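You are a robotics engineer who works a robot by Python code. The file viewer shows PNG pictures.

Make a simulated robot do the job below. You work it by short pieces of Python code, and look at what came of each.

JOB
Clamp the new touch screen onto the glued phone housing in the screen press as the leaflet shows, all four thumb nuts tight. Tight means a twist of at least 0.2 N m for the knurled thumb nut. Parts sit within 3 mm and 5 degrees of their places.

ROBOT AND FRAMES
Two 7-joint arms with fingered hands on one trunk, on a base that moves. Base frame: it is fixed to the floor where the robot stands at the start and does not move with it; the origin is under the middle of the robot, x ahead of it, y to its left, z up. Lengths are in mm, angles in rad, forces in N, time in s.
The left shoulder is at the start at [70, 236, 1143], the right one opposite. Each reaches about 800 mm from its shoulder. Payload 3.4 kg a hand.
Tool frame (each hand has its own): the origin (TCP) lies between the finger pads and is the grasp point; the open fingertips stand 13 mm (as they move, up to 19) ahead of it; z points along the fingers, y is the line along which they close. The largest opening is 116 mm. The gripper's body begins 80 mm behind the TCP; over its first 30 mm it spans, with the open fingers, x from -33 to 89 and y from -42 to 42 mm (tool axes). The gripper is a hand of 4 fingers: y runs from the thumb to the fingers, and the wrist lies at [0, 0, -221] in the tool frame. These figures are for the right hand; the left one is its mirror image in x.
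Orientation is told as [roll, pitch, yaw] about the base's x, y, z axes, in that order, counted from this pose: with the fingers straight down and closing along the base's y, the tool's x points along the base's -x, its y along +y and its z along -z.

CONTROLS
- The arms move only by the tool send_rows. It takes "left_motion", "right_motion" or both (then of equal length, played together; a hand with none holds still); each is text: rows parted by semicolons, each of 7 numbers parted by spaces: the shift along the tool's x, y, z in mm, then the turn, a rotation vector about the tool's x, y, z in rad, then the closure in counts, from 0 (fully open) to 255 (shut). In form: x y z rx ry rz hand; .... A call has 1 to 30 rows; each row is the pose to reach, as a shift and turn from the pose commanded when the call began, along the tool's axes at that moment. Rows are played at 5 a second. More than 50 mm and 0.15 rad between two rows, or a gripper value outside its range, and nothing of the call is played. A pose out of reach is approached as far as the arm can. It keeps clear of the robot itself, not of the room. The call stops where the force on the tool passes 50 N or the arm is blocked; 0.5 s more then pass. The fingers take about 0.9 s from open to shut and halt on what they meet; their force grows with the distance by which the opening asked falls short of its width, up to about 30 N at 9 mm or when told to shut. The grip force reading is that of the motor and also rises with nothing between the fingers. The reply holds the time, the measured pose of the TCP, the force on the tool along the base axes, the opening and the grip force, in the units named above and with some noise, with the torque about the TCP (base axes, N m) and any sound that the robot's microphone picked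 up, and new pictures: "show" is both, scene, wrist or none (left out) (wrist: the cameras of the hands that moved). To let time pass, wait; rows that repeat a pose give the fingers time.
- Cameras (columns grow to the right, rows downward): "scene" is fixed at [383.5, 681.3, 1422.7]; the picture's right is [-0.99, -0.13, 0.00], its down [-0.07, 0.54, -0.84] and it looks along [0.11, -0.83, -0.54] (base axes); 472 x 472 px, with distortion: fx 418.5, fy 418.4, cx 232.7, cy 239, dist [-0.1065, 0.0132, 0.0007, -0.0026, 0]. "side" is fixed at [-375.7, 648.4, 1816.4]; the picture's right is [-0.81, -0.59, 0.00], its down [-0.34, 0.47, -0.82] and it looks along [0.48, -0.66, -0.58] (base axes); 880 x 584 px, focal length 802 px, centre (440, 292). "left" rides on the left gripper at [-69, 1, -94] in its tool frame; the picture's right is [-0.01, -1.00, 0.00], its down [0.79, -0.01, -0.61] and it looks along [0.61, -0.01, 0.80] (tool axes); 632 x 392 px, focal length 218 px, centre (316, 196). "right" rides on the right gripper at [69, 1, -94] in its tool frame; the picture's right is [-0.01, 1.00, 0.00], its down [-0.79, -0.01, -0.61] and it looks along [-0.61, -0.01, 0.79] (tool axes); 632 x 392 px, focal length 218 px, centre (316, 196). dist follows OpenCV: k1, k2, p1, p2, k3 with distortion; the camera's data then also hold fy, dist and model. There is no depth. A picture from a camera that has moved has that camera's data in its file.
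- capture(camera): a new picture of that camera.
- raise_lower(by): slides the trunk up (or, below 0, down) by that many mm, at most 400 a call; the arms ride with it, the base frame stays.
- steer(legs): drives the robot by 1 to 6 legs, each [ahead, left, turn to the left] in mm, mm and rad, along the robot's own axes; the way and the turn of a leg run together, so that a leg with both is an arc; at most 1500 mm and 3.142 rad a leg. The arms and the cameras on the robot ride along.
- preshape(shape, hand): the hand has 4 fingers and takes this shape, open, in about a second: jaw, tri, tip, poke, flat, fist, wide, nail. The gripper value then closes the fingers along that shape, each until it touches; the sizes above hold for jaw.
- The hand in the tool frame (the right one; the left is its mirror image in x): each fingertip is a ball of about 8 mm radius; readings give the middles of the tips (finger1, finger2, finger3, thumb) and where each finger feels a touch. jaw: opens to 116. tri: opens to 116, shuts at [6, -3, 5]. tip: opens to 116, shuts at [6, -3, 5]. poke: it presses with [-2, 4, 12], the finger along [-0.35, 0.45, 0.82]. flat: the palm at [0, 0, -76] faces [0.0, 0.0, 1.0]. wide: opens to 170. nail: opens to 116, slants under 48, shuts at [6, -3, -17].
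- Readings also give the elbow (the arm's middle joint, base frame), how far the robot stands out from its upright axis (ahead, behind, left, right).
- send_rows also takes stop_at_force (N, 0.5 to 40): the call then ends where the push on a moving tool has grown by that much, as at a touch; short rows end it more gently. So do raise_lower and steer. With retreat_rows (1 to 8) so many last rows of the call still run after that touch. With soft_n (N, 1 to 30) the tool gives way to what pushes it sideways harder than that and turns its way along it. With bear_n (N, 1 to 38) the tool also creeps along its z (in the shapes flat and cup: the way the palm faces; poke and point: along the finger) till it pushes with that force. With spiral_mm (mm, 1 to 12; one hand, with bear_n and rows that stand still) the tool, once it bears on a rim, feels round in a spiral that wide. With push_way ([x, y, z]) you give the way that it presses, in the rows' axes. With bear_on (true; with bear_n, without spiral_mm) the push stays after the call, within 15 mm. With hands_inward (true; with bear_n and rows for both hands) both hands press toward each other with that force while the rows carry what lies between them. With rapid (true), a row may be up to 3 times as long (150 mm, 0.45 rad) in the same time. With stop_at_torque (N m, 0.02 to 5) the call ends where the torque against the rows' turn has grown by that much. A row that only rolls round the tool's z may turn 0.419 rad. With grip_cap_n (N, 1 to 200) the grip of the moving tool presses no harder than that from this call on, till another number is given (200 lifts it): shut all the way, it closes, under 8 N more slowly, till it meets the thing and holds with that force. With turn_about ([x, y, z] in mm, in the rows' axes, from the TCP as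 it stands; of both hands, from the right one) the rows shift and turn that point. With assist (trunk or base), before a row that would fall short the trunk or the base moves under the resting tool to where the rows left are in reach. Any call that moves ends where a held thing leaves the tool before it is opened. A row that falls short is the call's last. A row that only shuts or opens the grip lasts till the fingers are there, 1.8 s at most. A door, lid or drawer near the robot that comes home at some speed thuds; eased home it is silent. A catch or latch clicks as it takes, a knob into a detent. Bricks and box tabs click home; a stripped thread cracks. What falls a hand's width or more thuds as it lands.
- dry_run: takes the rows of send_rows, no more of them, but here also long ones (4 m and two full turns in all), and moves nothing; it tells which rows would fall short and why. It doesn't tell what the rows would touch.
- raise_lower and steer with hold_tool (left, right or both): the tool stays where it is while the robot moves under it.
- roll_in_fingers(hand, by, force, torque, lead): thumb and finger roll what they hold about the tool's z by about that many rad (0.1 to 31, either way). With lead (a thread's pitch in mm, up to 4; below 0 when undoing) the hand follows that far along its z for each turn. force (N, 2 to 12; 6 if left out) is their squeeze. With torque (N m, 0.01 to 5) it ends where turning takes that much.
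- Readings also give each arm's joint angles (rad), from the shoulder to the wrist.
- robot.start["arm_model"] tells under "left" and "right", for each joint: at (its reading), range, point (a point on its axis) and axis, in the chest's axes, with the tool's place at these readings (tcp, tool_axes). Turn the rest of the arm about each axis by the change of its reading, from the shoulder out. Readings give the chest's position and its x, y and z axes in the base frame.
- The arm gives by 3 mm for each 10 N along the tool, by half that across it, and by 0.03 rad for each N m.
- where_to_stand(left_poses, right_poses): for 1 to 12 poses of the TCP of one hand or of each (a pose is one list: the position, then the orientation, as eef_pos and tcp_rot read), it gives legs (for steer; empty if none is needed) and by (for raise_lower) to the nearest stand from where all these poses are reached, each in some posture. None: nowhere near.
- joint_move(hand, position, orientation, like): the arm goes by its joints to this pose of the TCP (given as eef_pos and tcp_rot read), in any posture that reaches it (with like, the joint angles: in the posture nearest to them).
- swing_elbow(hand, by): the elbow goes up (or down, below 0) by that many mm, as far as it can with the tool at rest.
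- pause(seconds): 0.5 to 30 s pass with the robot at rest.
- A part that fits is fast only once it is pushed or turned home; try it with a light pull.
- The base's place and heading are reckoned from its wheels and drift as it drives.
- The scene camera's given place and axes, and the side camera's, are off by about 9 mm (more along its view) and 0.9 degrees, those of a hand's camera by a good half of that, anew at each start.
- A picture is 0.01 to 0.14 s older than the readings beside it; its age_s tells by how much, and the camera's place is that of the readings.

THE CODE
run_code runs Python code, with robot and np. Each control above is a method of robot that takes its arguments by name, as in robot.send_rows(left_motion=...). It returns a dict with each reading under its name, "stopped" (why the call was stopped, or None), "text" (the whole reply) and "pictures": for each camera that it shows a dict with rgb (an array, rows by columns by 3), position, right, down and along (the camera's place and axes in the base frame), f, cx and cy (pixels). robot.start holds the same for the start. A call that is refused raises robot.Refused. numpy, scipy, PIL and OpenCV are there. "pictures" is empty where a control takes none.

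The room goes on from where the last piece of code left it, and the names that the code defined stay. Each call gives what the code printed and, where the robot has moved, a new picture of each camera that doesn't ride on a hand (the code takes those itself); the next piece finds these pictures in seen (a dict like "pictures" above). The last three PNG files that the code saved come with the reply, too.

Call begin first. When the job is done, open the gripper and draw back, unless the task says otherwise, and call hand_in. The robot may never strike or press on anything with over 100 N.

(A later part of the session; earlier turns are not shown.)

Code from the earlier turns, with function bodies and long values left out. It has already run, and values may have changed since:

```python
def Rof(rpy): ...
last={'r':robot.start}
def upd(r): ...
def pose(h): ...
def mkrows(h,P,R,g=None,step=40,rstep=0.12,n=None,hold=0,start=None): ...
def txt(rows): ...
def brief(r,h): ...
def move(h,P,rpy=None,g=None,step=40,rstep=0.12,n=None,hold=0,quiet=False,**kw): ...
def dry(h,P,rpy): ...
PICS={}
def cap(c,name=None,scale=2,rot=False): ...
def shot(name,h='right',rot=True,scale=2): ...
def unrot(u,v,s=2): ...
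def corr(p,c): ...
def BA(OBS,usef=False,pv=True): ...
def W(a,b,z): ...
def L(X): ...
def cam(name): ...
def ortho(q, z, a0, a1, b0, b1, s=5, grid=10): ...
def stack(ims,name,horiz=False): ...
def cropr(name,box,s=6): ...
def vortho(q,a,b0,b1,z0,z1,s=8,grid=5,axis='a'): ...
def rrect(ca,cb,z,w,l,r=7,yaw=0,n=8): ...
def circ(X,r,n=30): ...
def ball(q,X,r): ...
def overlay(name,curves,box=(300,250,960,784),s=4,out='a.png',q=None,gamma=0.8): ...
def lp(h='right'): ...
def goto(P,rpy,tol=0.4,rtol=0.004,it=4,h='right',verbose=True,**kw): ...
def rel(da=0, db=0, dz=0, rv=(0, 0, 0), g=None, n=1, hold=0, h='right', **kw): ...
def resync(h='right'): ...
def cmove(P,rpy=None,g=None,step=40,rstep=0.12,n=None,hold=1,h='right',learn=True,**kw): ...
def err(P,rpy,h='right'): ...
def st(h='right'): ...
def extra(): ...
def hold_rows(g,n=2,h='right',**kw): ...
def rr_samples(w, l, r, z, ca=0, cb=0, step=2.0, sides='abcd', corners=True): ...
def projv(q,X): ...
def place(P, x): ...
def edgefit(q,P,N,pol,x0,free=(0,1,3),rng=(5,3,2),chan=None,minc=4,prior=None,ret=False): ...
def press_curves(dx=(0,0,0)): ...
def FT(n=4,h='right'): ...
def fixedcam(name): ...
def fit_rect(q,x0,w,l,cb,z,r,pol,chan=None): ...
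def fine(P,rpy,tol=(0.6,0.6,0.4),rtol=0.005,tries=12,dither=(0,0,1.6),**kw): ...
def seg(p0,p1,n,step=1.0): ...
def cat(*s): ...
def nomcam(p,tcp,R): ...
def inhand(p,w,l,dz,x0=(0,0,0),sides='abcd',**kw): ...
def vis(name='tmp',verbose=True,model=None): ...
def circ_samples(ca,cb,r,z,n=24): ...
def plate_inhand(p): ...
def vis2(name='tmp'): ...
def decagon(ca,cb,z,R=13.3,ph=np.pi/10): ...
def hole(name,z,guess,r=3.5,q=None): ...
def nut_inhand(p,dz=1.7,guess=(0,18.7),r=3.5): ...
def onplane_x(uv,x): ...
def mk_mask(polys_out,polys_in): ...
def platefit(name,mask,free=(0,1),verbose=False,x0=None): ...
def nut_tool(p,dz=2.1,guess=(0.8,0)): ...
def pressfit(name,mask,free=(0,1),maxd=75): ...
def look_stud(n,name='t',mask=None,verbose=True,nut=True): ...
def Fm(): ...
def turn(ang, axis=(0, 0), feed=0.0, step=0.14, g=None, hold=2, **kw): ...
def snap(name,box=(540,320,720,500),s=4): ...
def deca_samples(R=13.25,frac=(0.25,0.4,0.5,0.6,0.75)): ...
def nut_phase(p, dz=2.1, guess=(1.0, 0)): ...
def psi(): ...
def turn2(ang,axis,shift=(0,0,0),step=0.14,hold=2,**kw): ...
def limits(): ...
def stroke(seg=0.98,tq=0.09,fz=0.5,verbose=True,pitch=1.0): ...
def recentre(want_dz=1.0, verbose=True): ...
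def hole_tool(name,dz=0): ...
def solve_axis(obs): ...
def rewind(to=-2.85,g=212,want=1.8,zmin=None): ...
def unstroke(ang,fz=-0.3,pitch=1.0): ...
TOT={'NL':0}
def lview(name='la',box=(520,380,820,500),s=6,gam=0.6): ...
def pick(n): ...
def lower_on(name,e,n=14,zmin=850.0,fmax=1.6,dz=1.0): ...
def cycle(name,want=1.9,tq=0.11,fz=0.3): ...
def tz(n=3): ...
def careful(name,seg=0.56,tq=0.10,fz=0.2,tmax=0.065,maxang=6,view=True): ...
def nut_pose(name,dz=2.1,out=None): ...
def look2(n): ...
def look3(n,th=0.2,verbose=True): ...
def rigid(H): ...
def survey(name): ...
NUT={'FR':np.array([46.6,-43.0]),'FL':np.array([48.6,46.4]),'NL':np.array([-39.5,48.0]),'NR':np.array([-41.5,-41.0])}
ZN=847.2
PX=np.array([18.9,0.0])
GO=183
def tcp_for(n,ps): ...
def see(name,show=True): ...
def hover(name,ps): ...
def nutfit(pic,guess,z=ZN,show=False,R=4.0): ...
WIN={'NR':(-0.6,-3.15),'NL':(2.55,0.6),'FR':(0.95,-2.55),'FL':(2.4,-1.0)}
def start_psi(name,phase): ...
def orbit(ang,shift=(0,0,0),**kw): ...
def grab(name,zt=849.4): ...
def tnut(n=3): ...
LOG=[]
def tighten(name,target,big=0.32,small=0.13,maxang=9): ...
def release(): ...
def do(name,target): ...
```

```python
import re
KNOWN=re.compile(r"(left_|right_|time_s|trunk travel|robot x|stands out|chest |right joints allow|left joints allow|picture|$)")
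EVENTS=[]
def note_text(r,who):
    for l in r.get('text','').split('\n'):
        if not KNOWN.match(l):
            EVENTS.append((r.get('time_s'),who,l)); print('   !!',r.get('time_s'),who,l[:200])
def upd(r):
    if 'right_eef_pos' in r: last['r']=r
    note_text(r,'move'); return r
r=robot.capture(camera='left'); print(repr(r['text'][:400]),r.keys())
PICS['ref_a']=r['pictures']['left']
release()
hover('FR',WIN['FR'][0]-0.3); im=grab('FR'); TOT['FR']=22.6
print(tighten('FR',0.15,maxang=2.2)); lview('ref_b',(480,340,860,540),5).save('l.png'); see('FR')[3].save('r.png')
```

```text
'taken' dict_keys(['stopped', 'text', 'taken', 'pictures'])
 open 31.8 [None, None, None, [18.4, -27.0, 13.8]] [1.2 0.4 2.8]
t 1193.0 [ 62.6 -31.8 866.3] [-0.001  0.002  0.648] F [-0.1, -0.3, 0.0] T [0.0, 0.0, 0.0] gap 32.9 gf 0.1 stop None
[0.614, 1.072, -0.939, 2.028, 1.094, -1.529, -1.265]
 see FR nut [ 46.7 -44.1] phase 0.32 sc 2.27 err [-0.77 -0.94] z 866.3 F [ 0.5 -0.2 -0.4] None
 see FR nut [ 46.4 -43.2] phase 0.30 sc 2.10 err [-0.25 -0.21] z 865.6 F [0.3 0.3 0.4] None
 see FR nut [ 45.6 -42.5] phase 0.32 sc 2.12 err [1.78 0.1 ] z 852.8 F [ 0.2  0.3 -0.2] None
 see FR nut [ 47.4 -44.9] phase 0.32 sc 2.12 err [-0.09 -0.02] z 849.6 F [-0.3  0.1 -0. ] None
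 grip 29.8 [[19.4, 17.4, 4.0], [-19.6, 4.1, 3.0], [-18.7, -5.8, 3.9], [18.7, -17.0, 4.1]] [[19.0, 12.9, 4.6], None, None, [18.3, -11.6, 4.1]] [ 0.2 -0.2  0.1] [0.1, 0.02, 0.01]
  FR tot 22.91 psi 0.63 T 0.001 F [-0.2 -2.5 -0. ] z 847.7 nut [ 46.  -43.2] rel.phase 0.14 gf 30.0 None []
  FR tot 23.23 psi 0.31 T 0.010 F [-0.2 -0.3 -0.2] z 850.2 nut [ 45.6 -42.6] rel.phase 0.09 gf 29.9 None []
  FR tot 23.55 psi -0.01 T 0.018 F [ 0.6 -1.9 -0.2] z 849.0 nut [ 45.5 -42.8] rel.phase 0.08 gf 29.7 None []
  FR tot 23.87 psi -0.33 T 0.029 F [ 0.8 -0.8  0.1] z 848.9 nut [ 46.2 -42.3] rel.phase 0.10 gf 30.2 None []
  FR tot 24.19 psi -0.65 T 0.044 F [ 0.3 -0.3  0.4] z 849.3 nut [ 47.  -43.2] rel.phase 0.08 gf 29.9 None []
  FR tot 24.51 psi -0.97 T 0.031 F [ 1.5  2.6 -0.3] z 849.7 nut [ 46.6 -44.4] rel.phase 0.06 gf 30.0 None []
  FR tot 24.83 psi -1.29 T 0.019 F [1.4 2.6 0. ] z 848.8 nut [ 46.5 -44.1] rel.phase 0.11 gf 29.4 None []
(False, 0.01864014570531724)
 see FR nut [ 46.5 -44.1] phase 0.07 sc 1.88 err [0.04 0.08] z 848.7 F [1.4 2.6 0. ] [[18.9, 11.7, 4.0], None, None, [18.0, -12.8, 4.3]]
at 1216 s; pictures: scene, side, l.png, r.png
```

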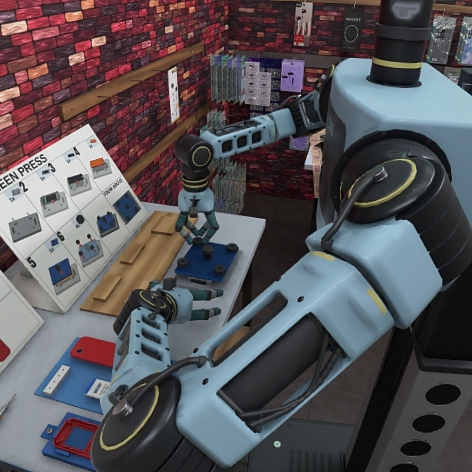

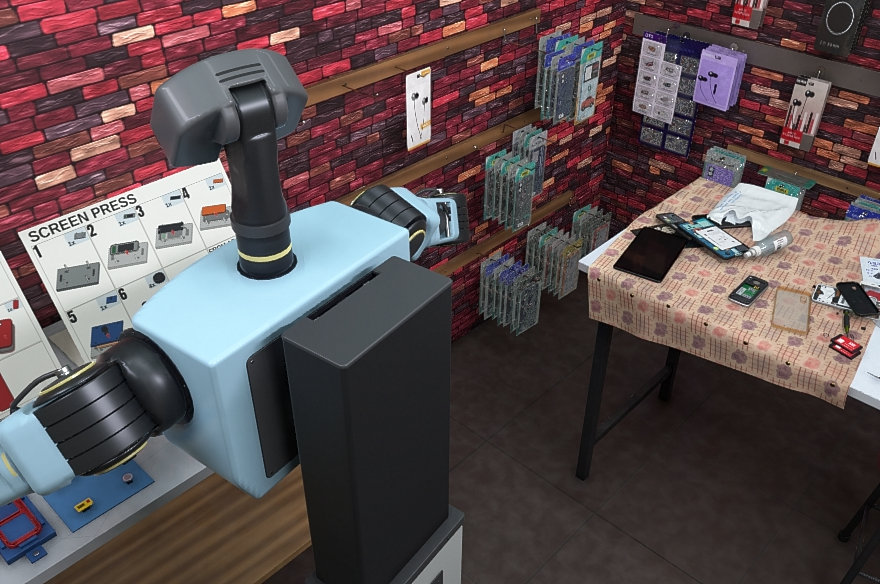

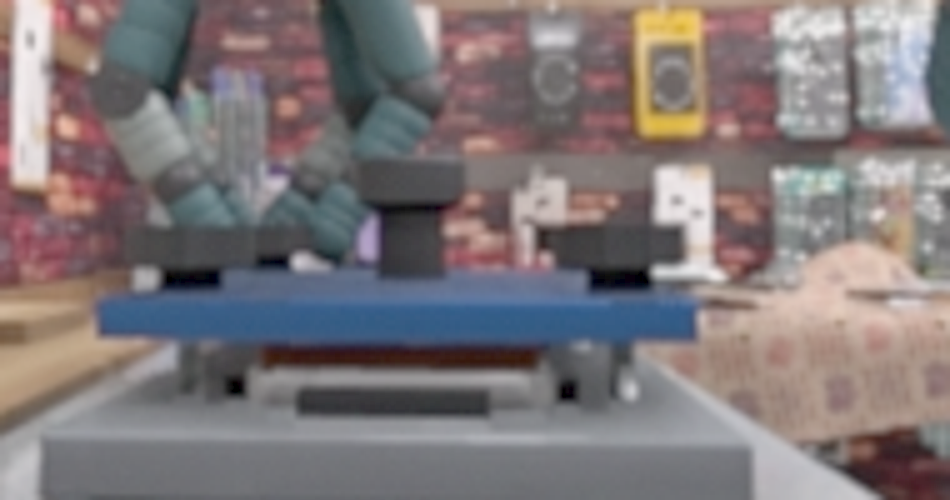

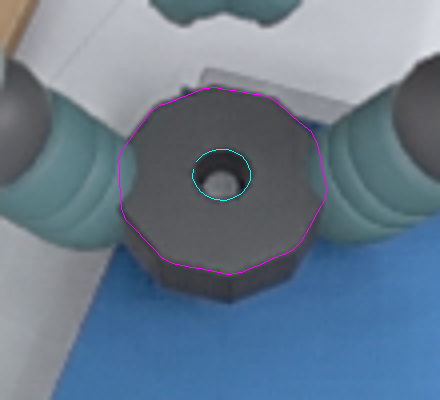

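```python
print(tighten('FR',0.14)); lview('ref_c',(480,340,860,540),5).save('l.png'); see('FR')[3].save('r.png'); print(EVENTS)
```

```text
FR tot 25.14 psi -1.61 T 0.027 F [-2.7 -1.4  0.4] z 848.0 nut [ 47.8 -42.6] rel.phase 0.07 gf 30.0 None []
  FR tot 25.46 psi -1.93 T 0.027 F [ 1.3 -2.1  2.7] z 847.7 nut [ 46.6 -42.9] rel.phase -0.30 gf 29.4 None []
  FR tot 25.79 psi -2.25 T 0.058 F [ 1.2 -0.4  0.2] z 847.6 nut [ 46.8 -42.8] rel.phase 0.05 gf 29.8 None []
  FR tot 26.08 psi -2.55 T 0.172 F [-1.  -0.9  1.7] z 849.3 nut [ 46.  -43.8] rel.phase 0.14 gf 30.1 None []
(True, 0.1724056618472014)
 see FR nut [ 46.  -43.8] phase 0.10 sc 1.63 err [-0.25 -0.41] z 849.3 F [-1.  -0.9  1.7] [[19.0, 11.9, 4.0], None, None, [19.7, -13.5, 4.7]]
[]
at 1229 s; pictures: scene, side, l.png, r.png
```

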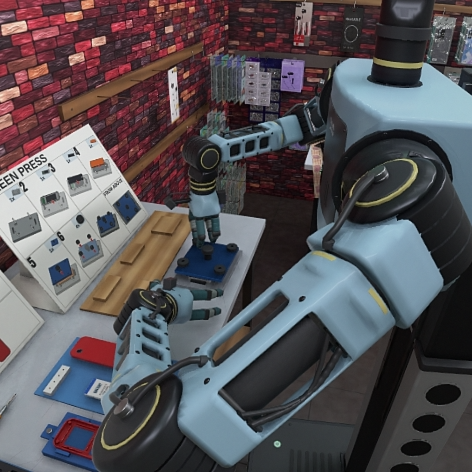

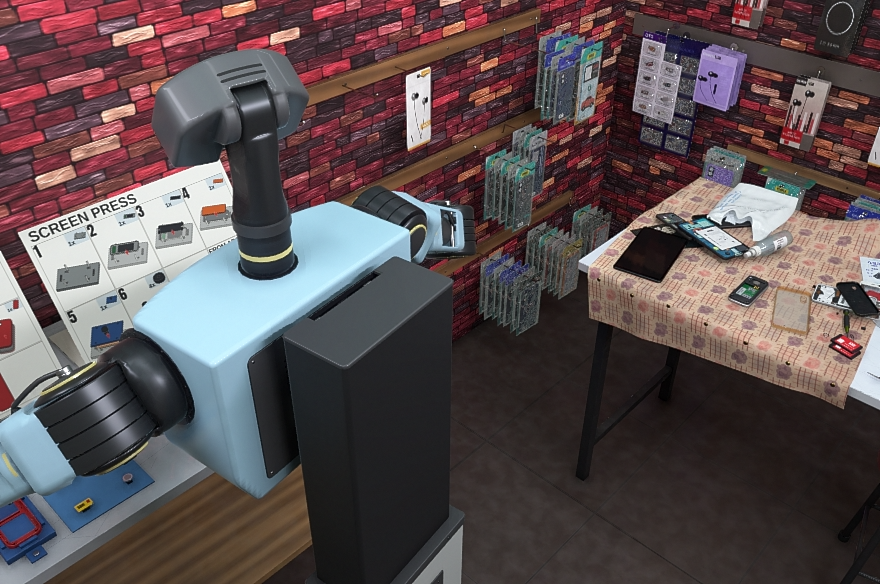

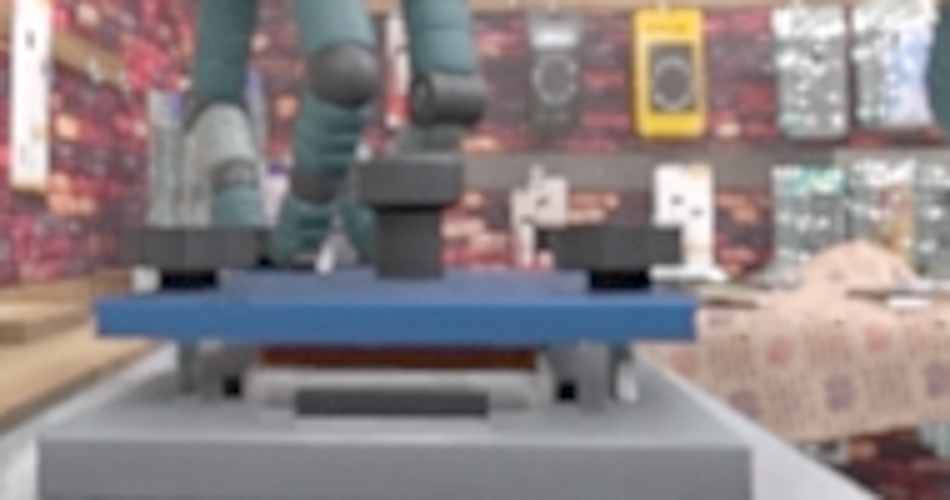

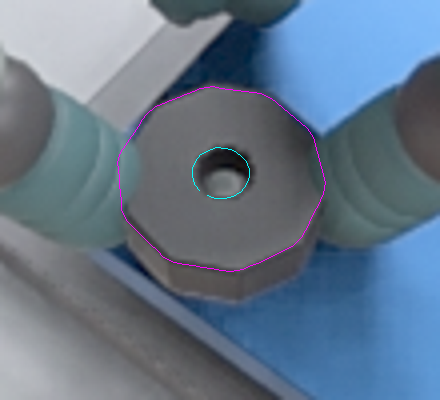

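```python
def tighten(name,target,big=0.26,maxang=9,T0=0):
    tot=0; T=T0
    while tot<maxang:
        room=min(psi()-WIN[name][1],2.88-last['r']['right_joint angles'][6])
        if room<0.06: print(' end of window'); return False,T
        a=float(np.clip((target+0.015-T)/0.55,0.05,big)); a=min(a,room); F=Fm(); p0=psi()
        r=orbit(a,(0.12*F[0],0.12*F[1],0.15*(F[2]-0.8)-a/2/np.pi),step=0.055,hold=1,stop_at_torque=0.25); d=p0-psi(); tot+=d; TOT[name]=TOT.get(name,0)+d
        T=tnut(2)
        if T>target-0.05: T=(2*T+5*tnut(5))/7
        snap('o'); x,sc,_=nutfit('o',NUT[name],R=3); LOG.append((name,TOT[name],T))
        print('  %s tot %.2f psi %.2f T %.3f'%(name,TOT[name],psi(),T),'F',Fm().round(1),'z %.1f'%lp()[0][2],'nut',x[:2].round(1),'phase %.2f rel %.2f'%(x[3]%(np.pi/5),(x[3]-psi()+np.pi/10)%(np.pi/5)-np.pi/10),'gf',r['right_grasp_force'],r['stopped'])
        if r['stopped']: return None,T
        if np.hypot(*Fm()[:2])>9 or abs(Fm()[2])>10: print('side force'); return None,T
        if T>=target: return True,T
    return False,T
release()
res=do('NL',0.16); lview('la',(480,340,860,540),5).save('l.png'); see('NL')[3].save('r.png')
```

```text
open 35.0 None [ 0.2  0.2 -0. ]
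t 1244.3 [-48.6  64.3 865. ] [0.    0.004 2.253] F [-0.2, 0.2, -0.1] T [0.0, -0.01, -0.01] gap 35.0 gf 0.2 stop None
[0.604, 0.902, -1.162, 2.337, 0.888, -1.662, -2.419]
 see NL nut [-37.1  49. ] phase 0.53 sc 2.05 err [-0.43 -0.65] z 865.1 F [0.3 0.1 0.1] None
 see NL nut [-37.2  49.8] phase 0.53 sc 1.90 err [ 0.76 -0.58] z 864.3 F [ 0.2 -0.2  0. ] None
 see NL nut [-37.6  50.5] phase 0.53 sc 1.80 err [-1.05  0.39] z 854.1 F [-0.3  0.2 -0.1] None
 see NL nut [-37.8  49.1] phase 0.58 sc 1.87 err [ 1.05 -0.3 ] z 848.8 F [0.2 0.1 0.2] None
 see NL nut [-37.6  49.5] phase 0.60 sc 1.86 err [1.15 0.28] z 848.8 F [-0.3  0.1  0.1] None
 see NL nut [-38.5  49.5] phase 0.00 sc 1.84 err [-0.27  0.61] z 848.8 F [-0.2 -0.   0.1] None
 grip 29.9 [[19.1, 17.5, 3.3], [-19.1, 4.8, 2.9], [-19.4, -4.3, 3.3], [18.0, -17.4, 3.1]] [[18.6, 13.2, 4.6], None, None, [18.0, -13.2, 2.9]] [0.2 0.1 0.1] [-0.03, 0.07, -0.01]
  NL tot 24.99 psi 2.15 T 0.115 F [-0.5 -1.6 -0.1] z 848.1 nut [-37.8  49.5] phase 0.53 rel 0.26 gf 30.6 None
  NL tot 25.10 psi 2.04 T 0.133 F [-3.2 -0.1 -0. ] z 848.0 nut [-38.3  49.6] phase 0.43 rel 0.28 gf 30.1 None
  NL tot 25.18 psi 1.96 T 0.131 F [-2.9 -1.5 -0.1] z 849.3 nut [-38.6  50.5] phase 0.29 rel 0.20 gf 30.6 None
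  NL tot 25.25 psi 1.88 T 0.130 F [-3.7 -2.7  0.3] z 848.5 nut [-38.3  50.1] phase 0.27 rel 0.27 gf 29.9 None
  NL tot 25.33 psi 1.81 T 0.034 F [-0.1 -2.1 -0.1] z 848.0 nut [-37.9  49.2] phase 0.18 rel 0.26 gf 30.3 None
  NL tot 25.59 psi 1.55 T 0.035 F [-2.   1.3  0.3] z 848.6 nut [-39.8  49.9] phase 0.49 rel 0.21 gf 29.9 None
  NL tot 25.83 psi 1.29 T 0.146 F [0.3 0.5 1.6] z 847.3 nut [-38.1  49.4] phase 0.23 rel 0.19 gf 29.7 None
  NL tot 25.88 psi 1.25 T 0.129 F [-0.8  2.2  1.3] z 847.2 nut [-38.1  49.5] phase 0.18 rel 0.19 gf 30.1 None
  NL tot 25.97 psi 1.15 T 0.058 F [-0.1 -0.2 -0.2] z 847.6 nut [-37.6  50. ] phase 0.14 rel 0.24 gf 29.7 None
  NL tot 26.18 psi 0.94 T 0.011 F [-0.   0.8 -0.2] z 848.6 nut [-38.3  50.8] phase 0.51 rel 0.20 gf 29.9 None
  NL tot 26.43 psi 0.69 T 0.039 F [1.1 0.8 0.8] z 848.2 nut [-38.4  50.6] phase 0.34 rel 0.29 gf 29.9 None
  NL tot 26.52 psi 0.60 T 0.163 F [-2.4  1.  -0.2] z 848.4 nut [-38.9  50.6] phase 0.23 rel 0.26 gf 29.8 None
(True, 0.1630175168429334)
 see NL nut [-38.9  50.6] phase 0.23 sc 1.86 err [0.21 0.03] z 848.4 F [-2.4  1.  -0.2] [[18.9, 12.6, 3.3], None, None, [17.9, -12.3, 2.8]]
at 1299 s; pictures: scene, side, l.png, r.png
```

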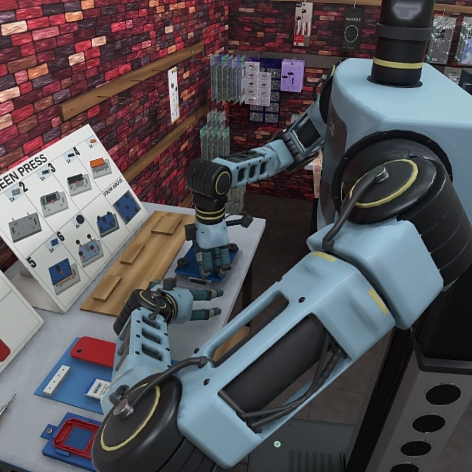

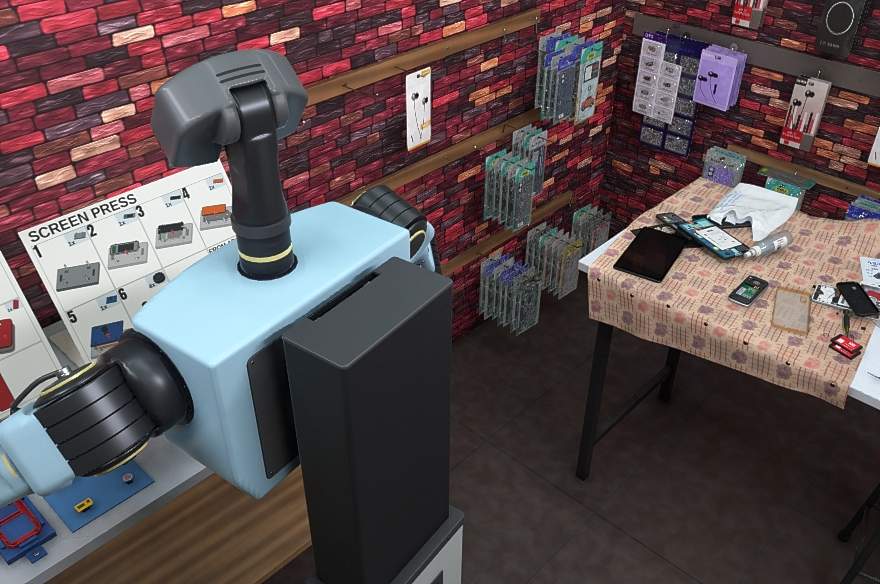

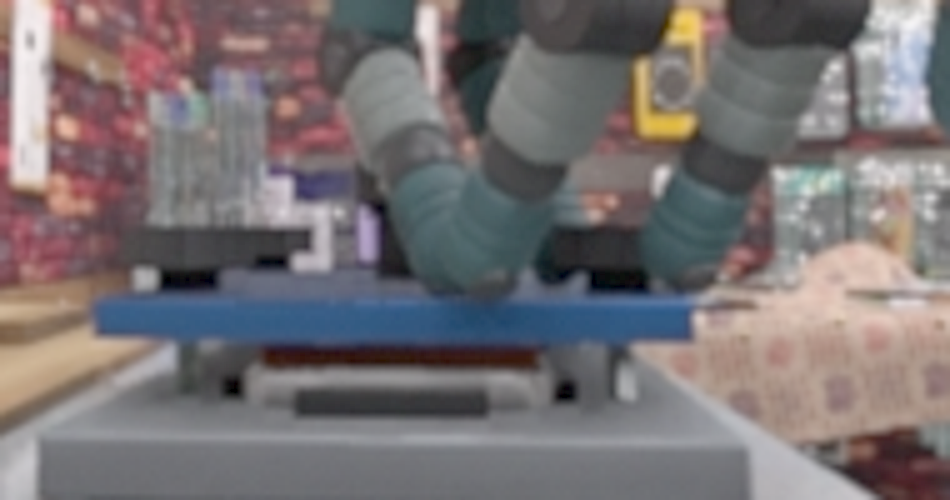

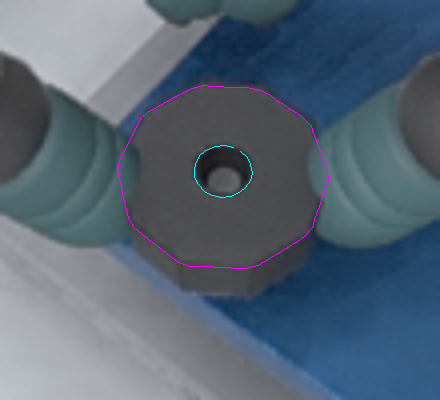

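```python
def do(name,target,maxang=9,big=0.2):
    hover(name,WIN[name][0]-0.3); im=grab(name); res=tighten(name,target,maxang=maxang,big=big); print(res); return res
release()
res=do('NR',0.22,maxang=2.1); lview('la',(480,340,860,540),5).save('l.png'); see('NR')[3].save('r.png')
```

```text
open 32.5 [None, None, None, [20.9, -27.3, 14.1]] [-0.1 -0.3  0.2]
t 1308.1 [-30.  -55.6 865.1] [-0.001  0.    -0.897] F [0.3, -0.6, -0.8] T [-0.01, -0.04, 0.01] gap 32.1 gf 0.0 stop None
[-0.176, 1.086, -0.271, 2.361, 0.915, -1.616, 0.253]
 see NR nut [-42.1 -39.7] phase 0.26 sc 2.12 err [-0.32  1.12] z 865.1 F [ 0.1 -0.1 -0.5] None
 see NR nut [-42.1 -39.6] phase 0.32 sc 2.08 err [-0.32 -1.62] z 866.0 F [ 0.7  0.2 -0.5] None
 see NR nut [-41.9 -39.4] phase 0.29 sc 2.22 err [-0.14  0.42] z 852.9 F [ 0.   0.1 -0. ] None
 see NR nut [-41.7 -39.4] phase 0.32 sc 2.24 err [ 0.34 -0.56] z 850.0 F [ 0.3 -0.2 -0.1] None
 grip 29.7 [[19.0, 17.1, 3.6], [-19.4, 3.4, 4.6], [-19.3, -4.7, 4.4], [19.1, -16.7, 2.6]] [[17.6, 13.0, 3.9], None, None, [20.6, -13.0, 3.3]] [-0.3 -0.2  0.1] [-0.01, -0.07, 0.2]
  NR tot 25.07 psi -1.20 T 0.183 F [-1.2 -0.9  0.1] z 850.5 nut [-40.3 -41.1] phase 0.04 rel -0.01 gf 30.1 None
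  NR tot 25.17 psi -1.29 T 0.186 F [-1.7 -1.4 -0.1] z 849.1 nut [-41.4 -38.4] phase 0.03 rel 0.07 gf 30.0 None
  NR tot 25.26 psi -1.38 T 0.202 F [ 0.6 -0.1 -0. ] z 850.3 nut [-40.6 -40.1] phase 0.56 rel 0.05 gf 30.0 None
  NR tot 25.32 psi -1.44 T 0.222 F [-0.   1.9  0.2] z 850.3 nut [-41.7 -40.1] phase 0.49 rel 0.05 gf 30.0 None
(True, 0.22224379506880212)
 see NR nut [-41.3 -40.1] phase 0.47 sc 1.85 err [-0.1  -0.94] z 850.2 F [-0.   1.9  0.2] [[16.8, 12.7, 3.5], None, None, [19.0, -13.4, 2.2]]
at 1333 s; pictures: scene, side, l.png, r.png
```

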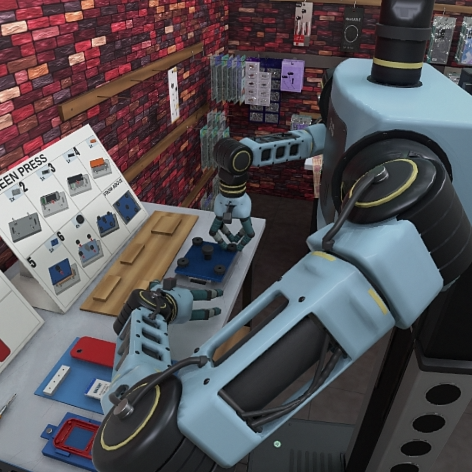

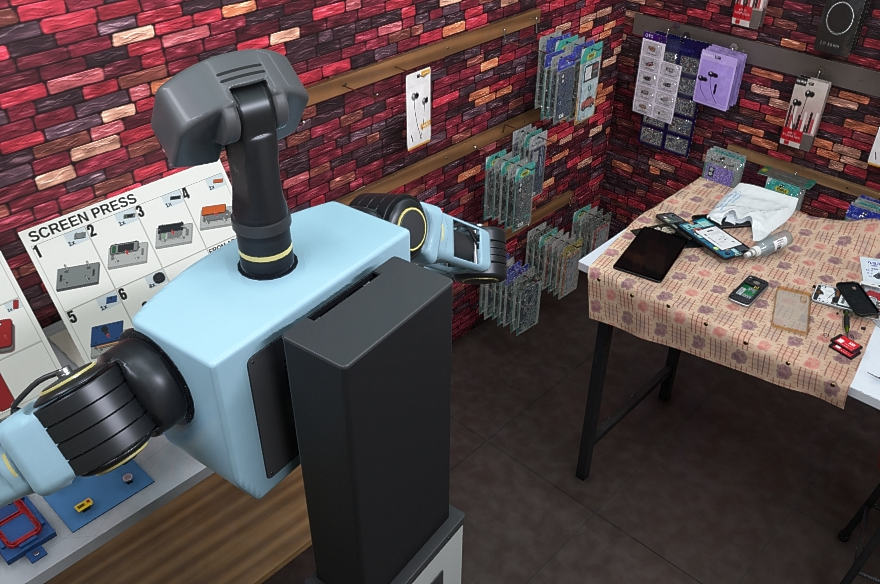

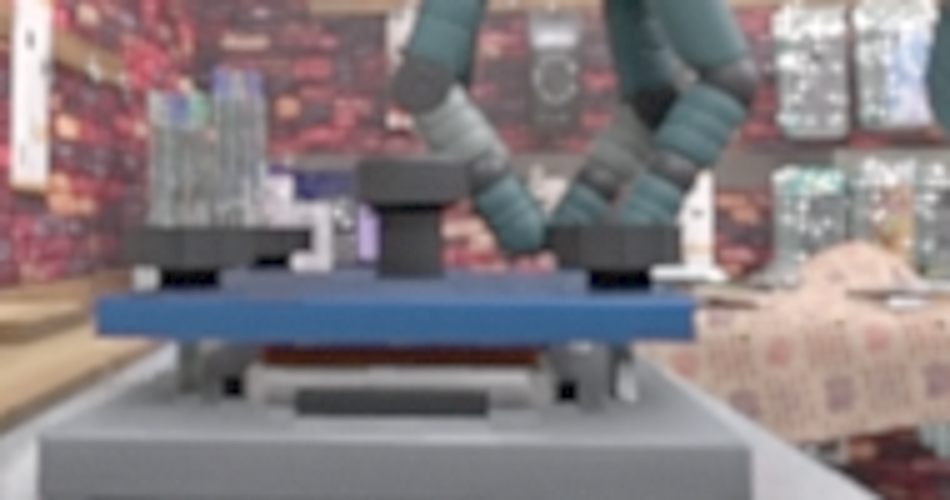

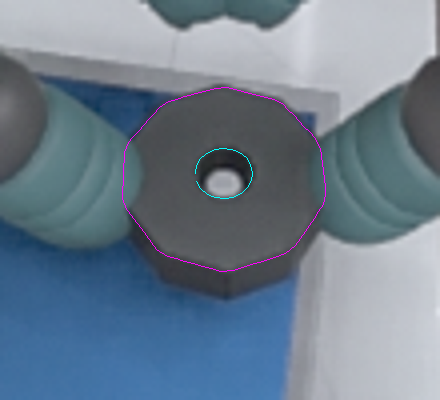

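```python
res=tighten('NR',0.28,maxang=1.3,big=0.11,T0=0.2); print(res); lview('la',(480,340,860,540),5).save('l.png'); see('NR')[3].save('r.png')
```

```text
NR tot 25.43 psi -1.55 T 0.228 F [-0.8 -1.2 -0.3] z 850.1 nut [-41.4 -40. ] phase 0.32 rel -0.02 gf 29.6 None
  NR tot 25.54 psi -1.66 T 0.260 F [ 2.9  0.6 -0.3] z 850.0 nut [-41.7 -40.1] phase 0.24 rel 0.02 gf 29.9 None
  NR tot 25.61 psi -1.73 T 0.214 F [ 2.2  2.1 -0.3] z 849.9 nut [-40.9 -39.5] phase 0.21 rel 0.05 gf 30.1 None
  NR tot 25.72 psi -1.84 T 0.144 F [5.9 8.3 0.4] z 850.6 nut [-41.4 -41. ] phase 0.26 rel 0.21 gf 29.6 None
side force
(None, 0.1441572954577124)
 see NR nut [-41.4 -41. ] phase 0.26 sc 1.87 err [-1.39 -3.8 ] z 850.5 F [5.9 8.3 0.4] [[17.3, 12.8, 3.5], None, None, [16.6, -12.9, 3.0]]
at 1347 s; pictures: scene, side, l.png, r.png
```

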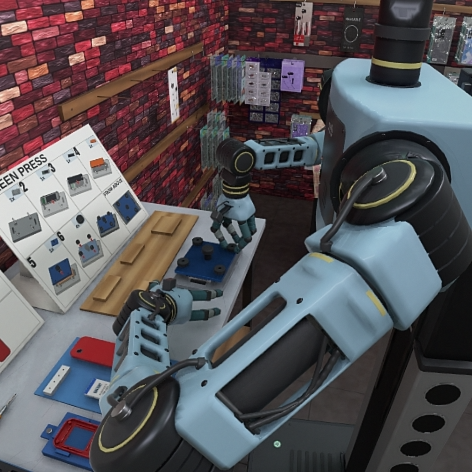

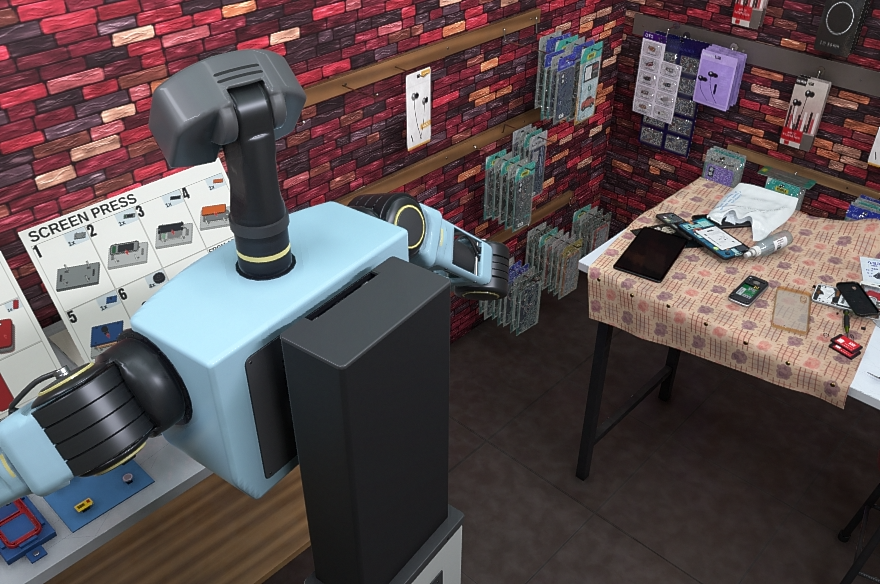

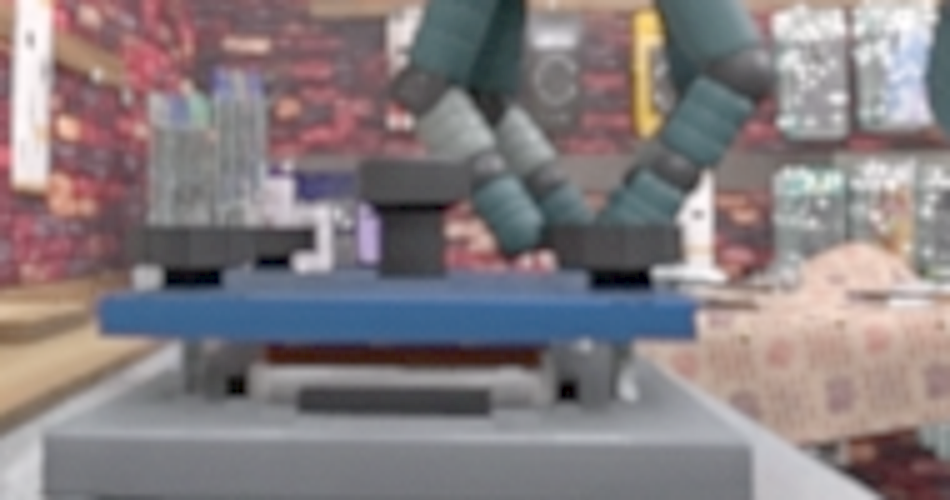

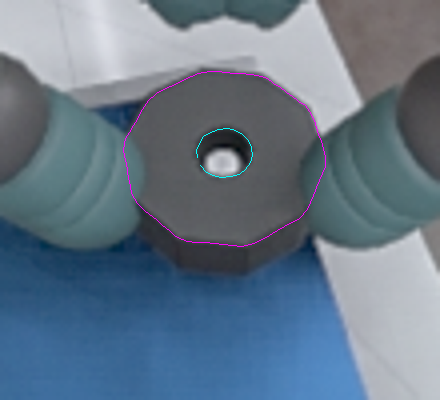

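```python
print(last['r']['right_elbow'],last['r']['right_joint angles'])
hold_rows(GO,5); print(last['r']['right_fingertips'],last['r'].get('right_touch'),Fm().round(1))
r=rel(0,0,16,n=3,hold=0,stop_at_force=6); rel(0,0,890-lp()[0][2],n=2)
r=upd(robot.swing_elbow(hand='right',by=110)); print(r['right_elbow'],r['right_joint angles'],lp())
def grab(name,press=4.5):
    e,x,sc,_=see(name,False); assert sc>1.4 and np.linalg.norm(e)<5
    ps=start_psi(name,x[3]); orbit(psi()-ps,(e[0],e[1],0),hold=1)
    e,x,sc,_=see(name,False); assert sc>1.4 and np.linalg.norm(e)<3
    r=rel(e[0],e[1],852.5-lp()[0][2],n=3,hold=2,stop_at_force=3); assert not r['stopped'],r['stopped']
    e,x,sc,_=see(name,False); assert sc>1.3 and np.linalg.norm(e)<3
    r=rel(0.8*e[0],0.8*e[1],850-lp()[0][2],n=2,hold=3)
    for k in range(10):
        e,x,sc,im=see(name); Fz=Fm()[2]
        if Fz>press-1.5 and np.linalg.norm(e)<1.0: break
        if lp()[0][2]<845: break
        if Fz>1.0 and np.linalg.norm(e)>=1.0: rel(0.9*e[0],0.9*e[1],0.3*Fz+0.3,hold=3)
        else: rel(0.6*e[0]*(Fz<1),0.6*e[1]*(Fz<1),-0.9,hold=3)
    assert np.linalg.norm(e)<2
    NUT[name]=0.7*NUT[name]+0.3*x[:2]
    hold_rows(255,6,grip_cap_n=200); r=last['r']
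    print(' grip',lp()[0],r['right_grasp_force'],r['right_fingertips'],r.get('right_touch'),Fm().round(1),r['right_torque'])
    return im
hover('NR',WIN['NR'][0]-0.3); im=grab('NR'); im2=see('NR')[3]; stack([im,im2],'r.png',True); lview('la',(600,380,800,500),8).save('l.png')
```

```text
[223.6, -313.8, 1054.8] [-0.353, 0.887, -0.134, 2.386, 0.742, -1.702, 1.075]
[[18.9, 24.0, 5.3], [-19.0, 24.0, 4.8], [-19.2, -23.6, 5.2], [18.8, -24.3, 4.8]] [[20.3, 27.6, 14.0], None, None, None] [0.4 0.3 0.6]
[288.0, -374.7, 1168.0] [0.052, 1.401, -0.527, 2.464, 1.087, -1.424, 1.381] (array([-46.8, -55.8, 890.1]), array([ 0.001, -0.006, -1.843]))
t 1357.4 [-28.6 -53.3 864.1] [ 0.     0.    -0.903] F [0.6, -0.7, -0.1] T [-0.01, 0.0, 0.01] gap 31.0 gf 0.2 stop None
[0.133, 1.309, -0.637, 2.36, 1.028, -1.426, 0.391]
 see NR nut [-41.2 -38.5] phase 0.27 sc 2.14 err [-0.85 -0.05] z 864.1 F [ 0.4  0.3 -0.3] None
 see NR nut [-42.3 -40.2] phase 0.24 sc 2.12 err [ 0.77 -0.34] z 865.6 F [ 0.  -0.2 -0.1] None
 see NR nut [-41.1 -41. ] phase 0.27 sc 2.29 err [ 0.03 -0.12] z 852.6 F [ 0.1 -0.3 -0.4] None
 see NR nut [-41.7 -39.9] phase 0.21 sc 2.20 err [0.11 0.19] z 849.5 F [-0.   0.  -0.4] None
 see NR nut [-41.4 -40. ] phase 0.24 sc 2.22 err [-0.47 -0.54] z 849.7 F [-0.1 -0.2  0.8] [[18.0, 26.2, 14.7], [-18.7, 26.2, 14.3], None, None]
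 see NR nut [-41.1 -41.1] phase 0.24 sc 2.24 err [0.4  0.01] z 849.9 F [0.3 0.1 1.7] [[18.0, 26.5, 13.7], [-18.9, 26.5, 14.0], None, None]
 see NR nut [-40.9 -41.1] phase 0.24 sc 2.27 err [ 0.01 -0.28] z 849.6 F [ 0.6 -0.9  4. ] [[18.9, 27.4, 13.8], [-19.1, 26.9, 14.1], None, None]
 grip [-31.2 -56.6 847.9] 29.8 [[19.6, 17.5, 3.8], [-19.4, 5.0, 3.6], [-19.6, -4.0, 4.0], [17.5, -17.9, 2.8]] [[20.9, 14.1, 6.2], None, None, [19.7, -13.0, 2.9]] [0.7 0.3 3.8] [0.09, -0.12, -0.03]
 see NR nut [-42.8 -39.7] phase 0.24 sc 2.10 err [-1.04  1.11] z 847.9 F [0.7 0.3 3.8] [[20.9, 14.1, 6.2], None, None, [19.7, -13.0, 2.9]]
at 1366 s; pictures: scene, side, r.png, l.png
```

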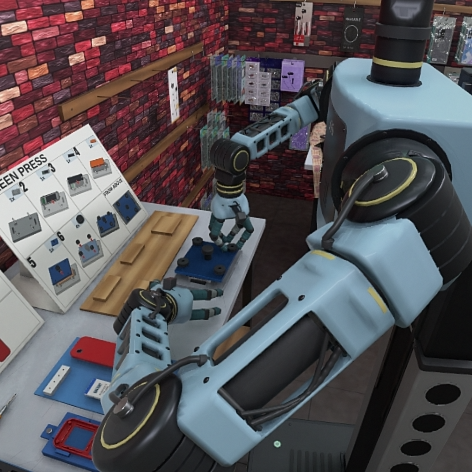

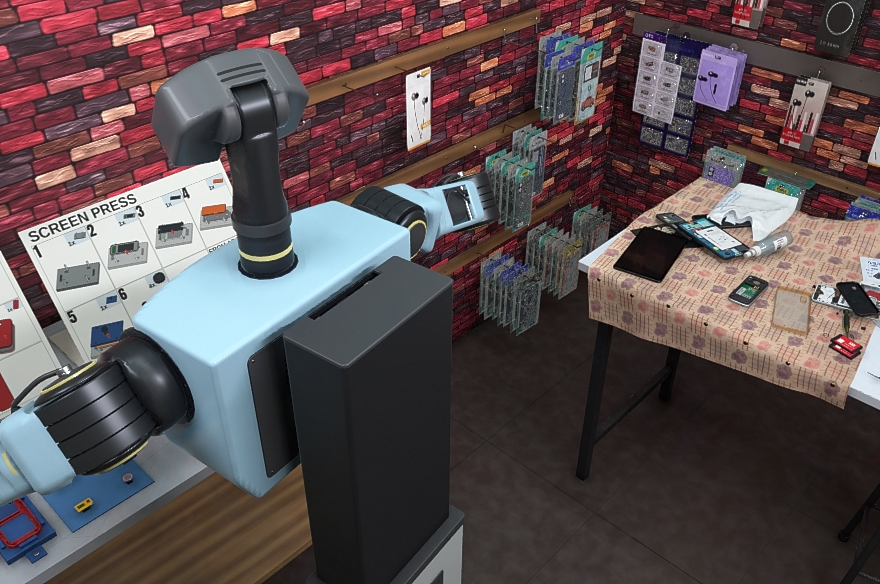

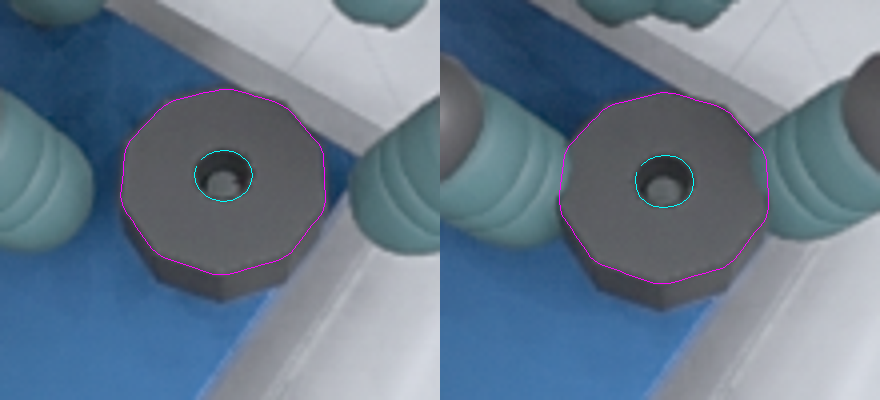

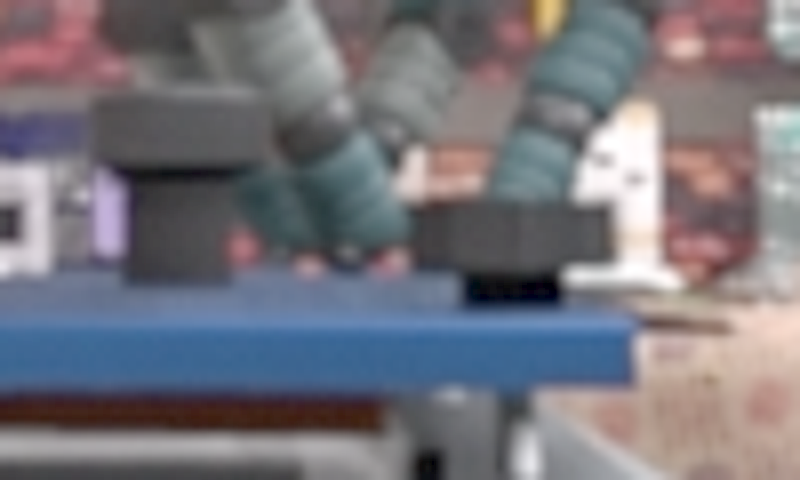

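```python
def wrap(a): return (a+np.pi/10)%(np.pi/5)-np.pi/10
TRUE={}
def tighten2(name,target,step=0.07,nmax=12,fz=0.3,need=1):
    snap('o'); x,sc,_=nutfit('o',NUT[name],R=3); ph=x[3]; turned=0; hits=0; T=0
    for i in range(nmax):
        room=min(psi()-WIN[name][1],2.88-last['r']['right_joint angles'][6])
        if room<0.05: print(' end of window'); return False,T,turned
        a=min(step,room); F=Fm()
        r=orbit(a,(0.06*F[0],0.06*F[1],0.2*(F[2]-fz)-a/2/np.pi),step=0.04,hold=0); r0=r
        rr=Rof(r['right_tcp_rot'])@np.array([PX[0],0,4.0])/1000; T0=r['right_torque'][2]-np.cross(rr,r['right_force'])[2]
        T=tnut(4); e,x,sc,_=(lambda p:(None,)+nutfit('o',NUT[name],R=3))(snap('o')); p=PICS['o']
        nt=p['R'].T@(W(x[0],x[1],ZN)-p['tcp'])
        turned+=wrap(ph-x[3]); ph=x[3]; r=last['r']
        print('  %s psi %.2f turned %.2f T %.3f (first %.2f)'%(name,psi(),turned,T,T0),'F',Fm().round(1),'in hand',nt.round(1),'rel %.2f'%wrap(x[3]-psi()),'gf',r['right_grasp_force'],r.get('right_touch'),r0['stopped'])
        LOG.append((name,turned,T))
        if r0['stopped'] or np.hypot(*Fm()[:2])>8 or abs(Fm()[2])>10 or abs(nt[0]-PX[0])>3: print('stop'); return None,T,turned
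        if T>=target:
            hits+=1
            if hits>=need or T>target+0.06: return True,T,turned
    return False,T,turned
rel(0,0,0.9,hold=2); print(Fm(),last['r'].get('right_touch'))
print(tighten2('NR',0.30,nmax=10)); see('NR')[3].save('r.png')
```

```text
[ 3.62158167 -2.99218084  0.64      ] [[19.5, 14.4, 5.2], None, None, [20.4, -13.4, 2.7]]
  NR psi -1.05 turned 0.03 T 0.110 (first 0.14) F [ 4.3 -3.5  0.3] in hand [21.1  0.2  0.9] rel 0.00 gf 30.8 [[20.3, 13.2, 4.7], None, None, [21.6, -12.9, 3.5]] None
  NR psi -1.12 turned 0.03 T 0.110 (first 0.08) F [ 3.6 -2.1 -0.2] in hand [21.7  0.1  0.6] rel 0.07 gf 29.6 [[20.7, 13.8, 4.1], None, None, [20.0, -12.8, 3.2]] None
  NR psi -1.19 turned 0.03 T 0.130 (first 0.12) F [ 1.9 -4.2  0.3] in hand [21.9 -0.2  0.5] rel 0.14 gf 29.7 [[20.4, 12.9, 4.4], None, None, [20.2, -12.5, 3.1]] None
stop
(None, 0.12982345339199242, np.float64(0.030000000000000027))
 see NR nut [-41.2 -40.2] phase 0.27 sc 1.97 err [-1.29  2.63] z 847.7 F [ 1.9 -4.2  0.3] [[20.4, 12.9, 4.4], None, None, [20.2, -12.5, 3.1]]
at 1376 s; pictures: scene, side, r.png
```

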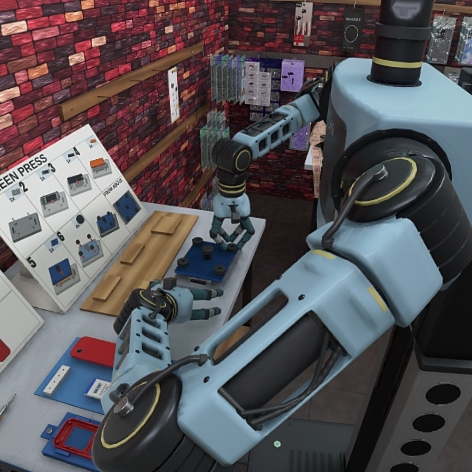

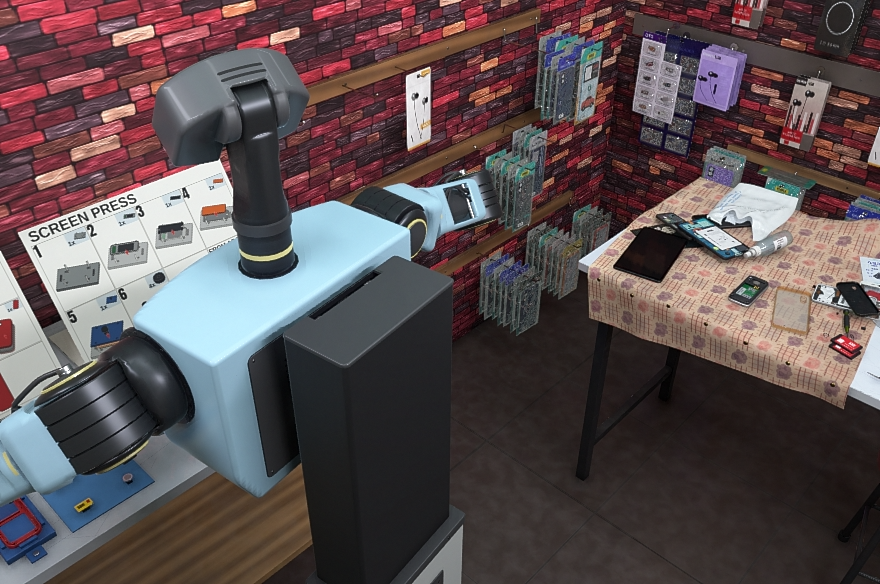

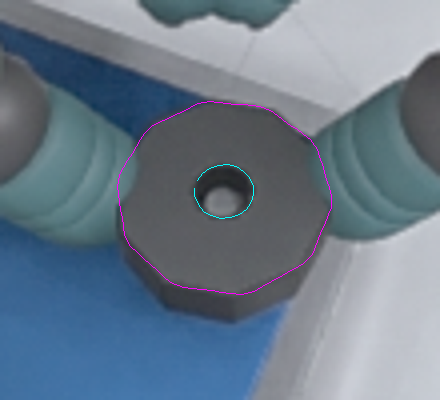

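```python
def inhand(name):
    snap('o'); p=PICS['o']; x,sc,_=nutfit('o',NUT[name],R=3); nt=p['R'].T@(W(x[0],x[1],ZN)-p['tcp']); return nt,x[3]
def tighten2(name,target,step=0.07,nmax=12,fz=0.3,need=1,npause=3):
    nt,ph=inhand(name); turned=0; hits=0; T=0
    for i in range(nmax):
        room=min(psi()-WIN[name][1],2.88-last['r']['right_joint angles'][6])
        if room<0.05: print(' end of window'); return False,T,turned
        a=min(step,room); F=Fm(); ps=psi(); ex=-np.array([np.cos(ps),np.sin(ps)]); ey=np.array([-np.sin(ps),np.cos(ps)])
        s=0.7*(nt[0]-PX[0])*ex+0.12*(F[:2]@ey)*ey
        r=orbit(a,(s[0],s[1],0.2*(F[2]-fz)-a/2/np.pi),step=0.04,hold=0); r0=r
        rr=Rof(r['right_tcp_rot'])@np.array([PX[0],0,4.0])/1000; T0=r['right_torque'][2]-np.cross(rr,r['right_force'])[2]
        T=tnut(npause); nt,p2=inhand(name); turned+=wrap(ph-p2); ph=p2; r=last['r']; F=Fm()
        print('  %s psi %.2f turned %.2f T %.3f (first %.2f)'%(name,psi(),turned,T,T0),'Fxyz %.1f %.1f %.1f'%(F[:2]@ex,F[:2]@ey,F[2]),'in hand',nt.round(1),'rel %.2f'%wrap(ph-psi()),r.get('right_touch'),r0['stopped'])
        LOG.append((name,turned,T))
        if r0['stopped'] or np.hypot(*F[:2])>9 or abs(F[2])>10 or abs(nt[0]-PX[0])>4: print('stop'); return None,T,turned
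        if T>=target:
            hits+=1
            if hits>=need or T>target+0.06: return True,T,turned
    return False,T,turned
nt,ph=inhand('NR'); ps=psi(); ex=-np.array([np.cos(ps),np.sin(ps)]); d=(nt[0]-PX[0])*ex; rel(d[0],d[1],0,hold=2); print(inhand('NR'),Fm(),tnut(3),last['r']['right_fingertips'])
print(tighten2('NR',0.30,nmax=8)); see('NR')[3].save('r.png')
```

```text
(array([21.40751166, -0.2592768 ,  0.57628266]), np.float64(0.18)) [ 3.58067808 -8.78479052  0.41      ] 0.08951070585638887 [[19.4, 17.8, 3.1], [-19.4, 5.0, 3.6], [-19.6, -4.0, 4.0], [17.3, -18.4, 3.0]]
  NR psi -1.26 turned 0.06 T 0.128 (first 0.13) Fxyz -11.2 -2.3 0.4 in hand [21.3 -0.7  0.9] rel 0.12 [[20.0, 12.7, 4.1], None, None, [19.7, -14.0, 3.8]] None
stop
(None, 0.12840250009840096, np.float64(0.06))
 see NR nut [-42.7 -39. ] phase 0.12 sc 1.89 err [-1.43  2.04] z 848.1 F [  2.1 -11.2   0.4] [[20.0, 12.7, 4.1], None, None, [19.7, -14.0, 3.8]]
at 1381 s; pictures: scene, side, r.png
```

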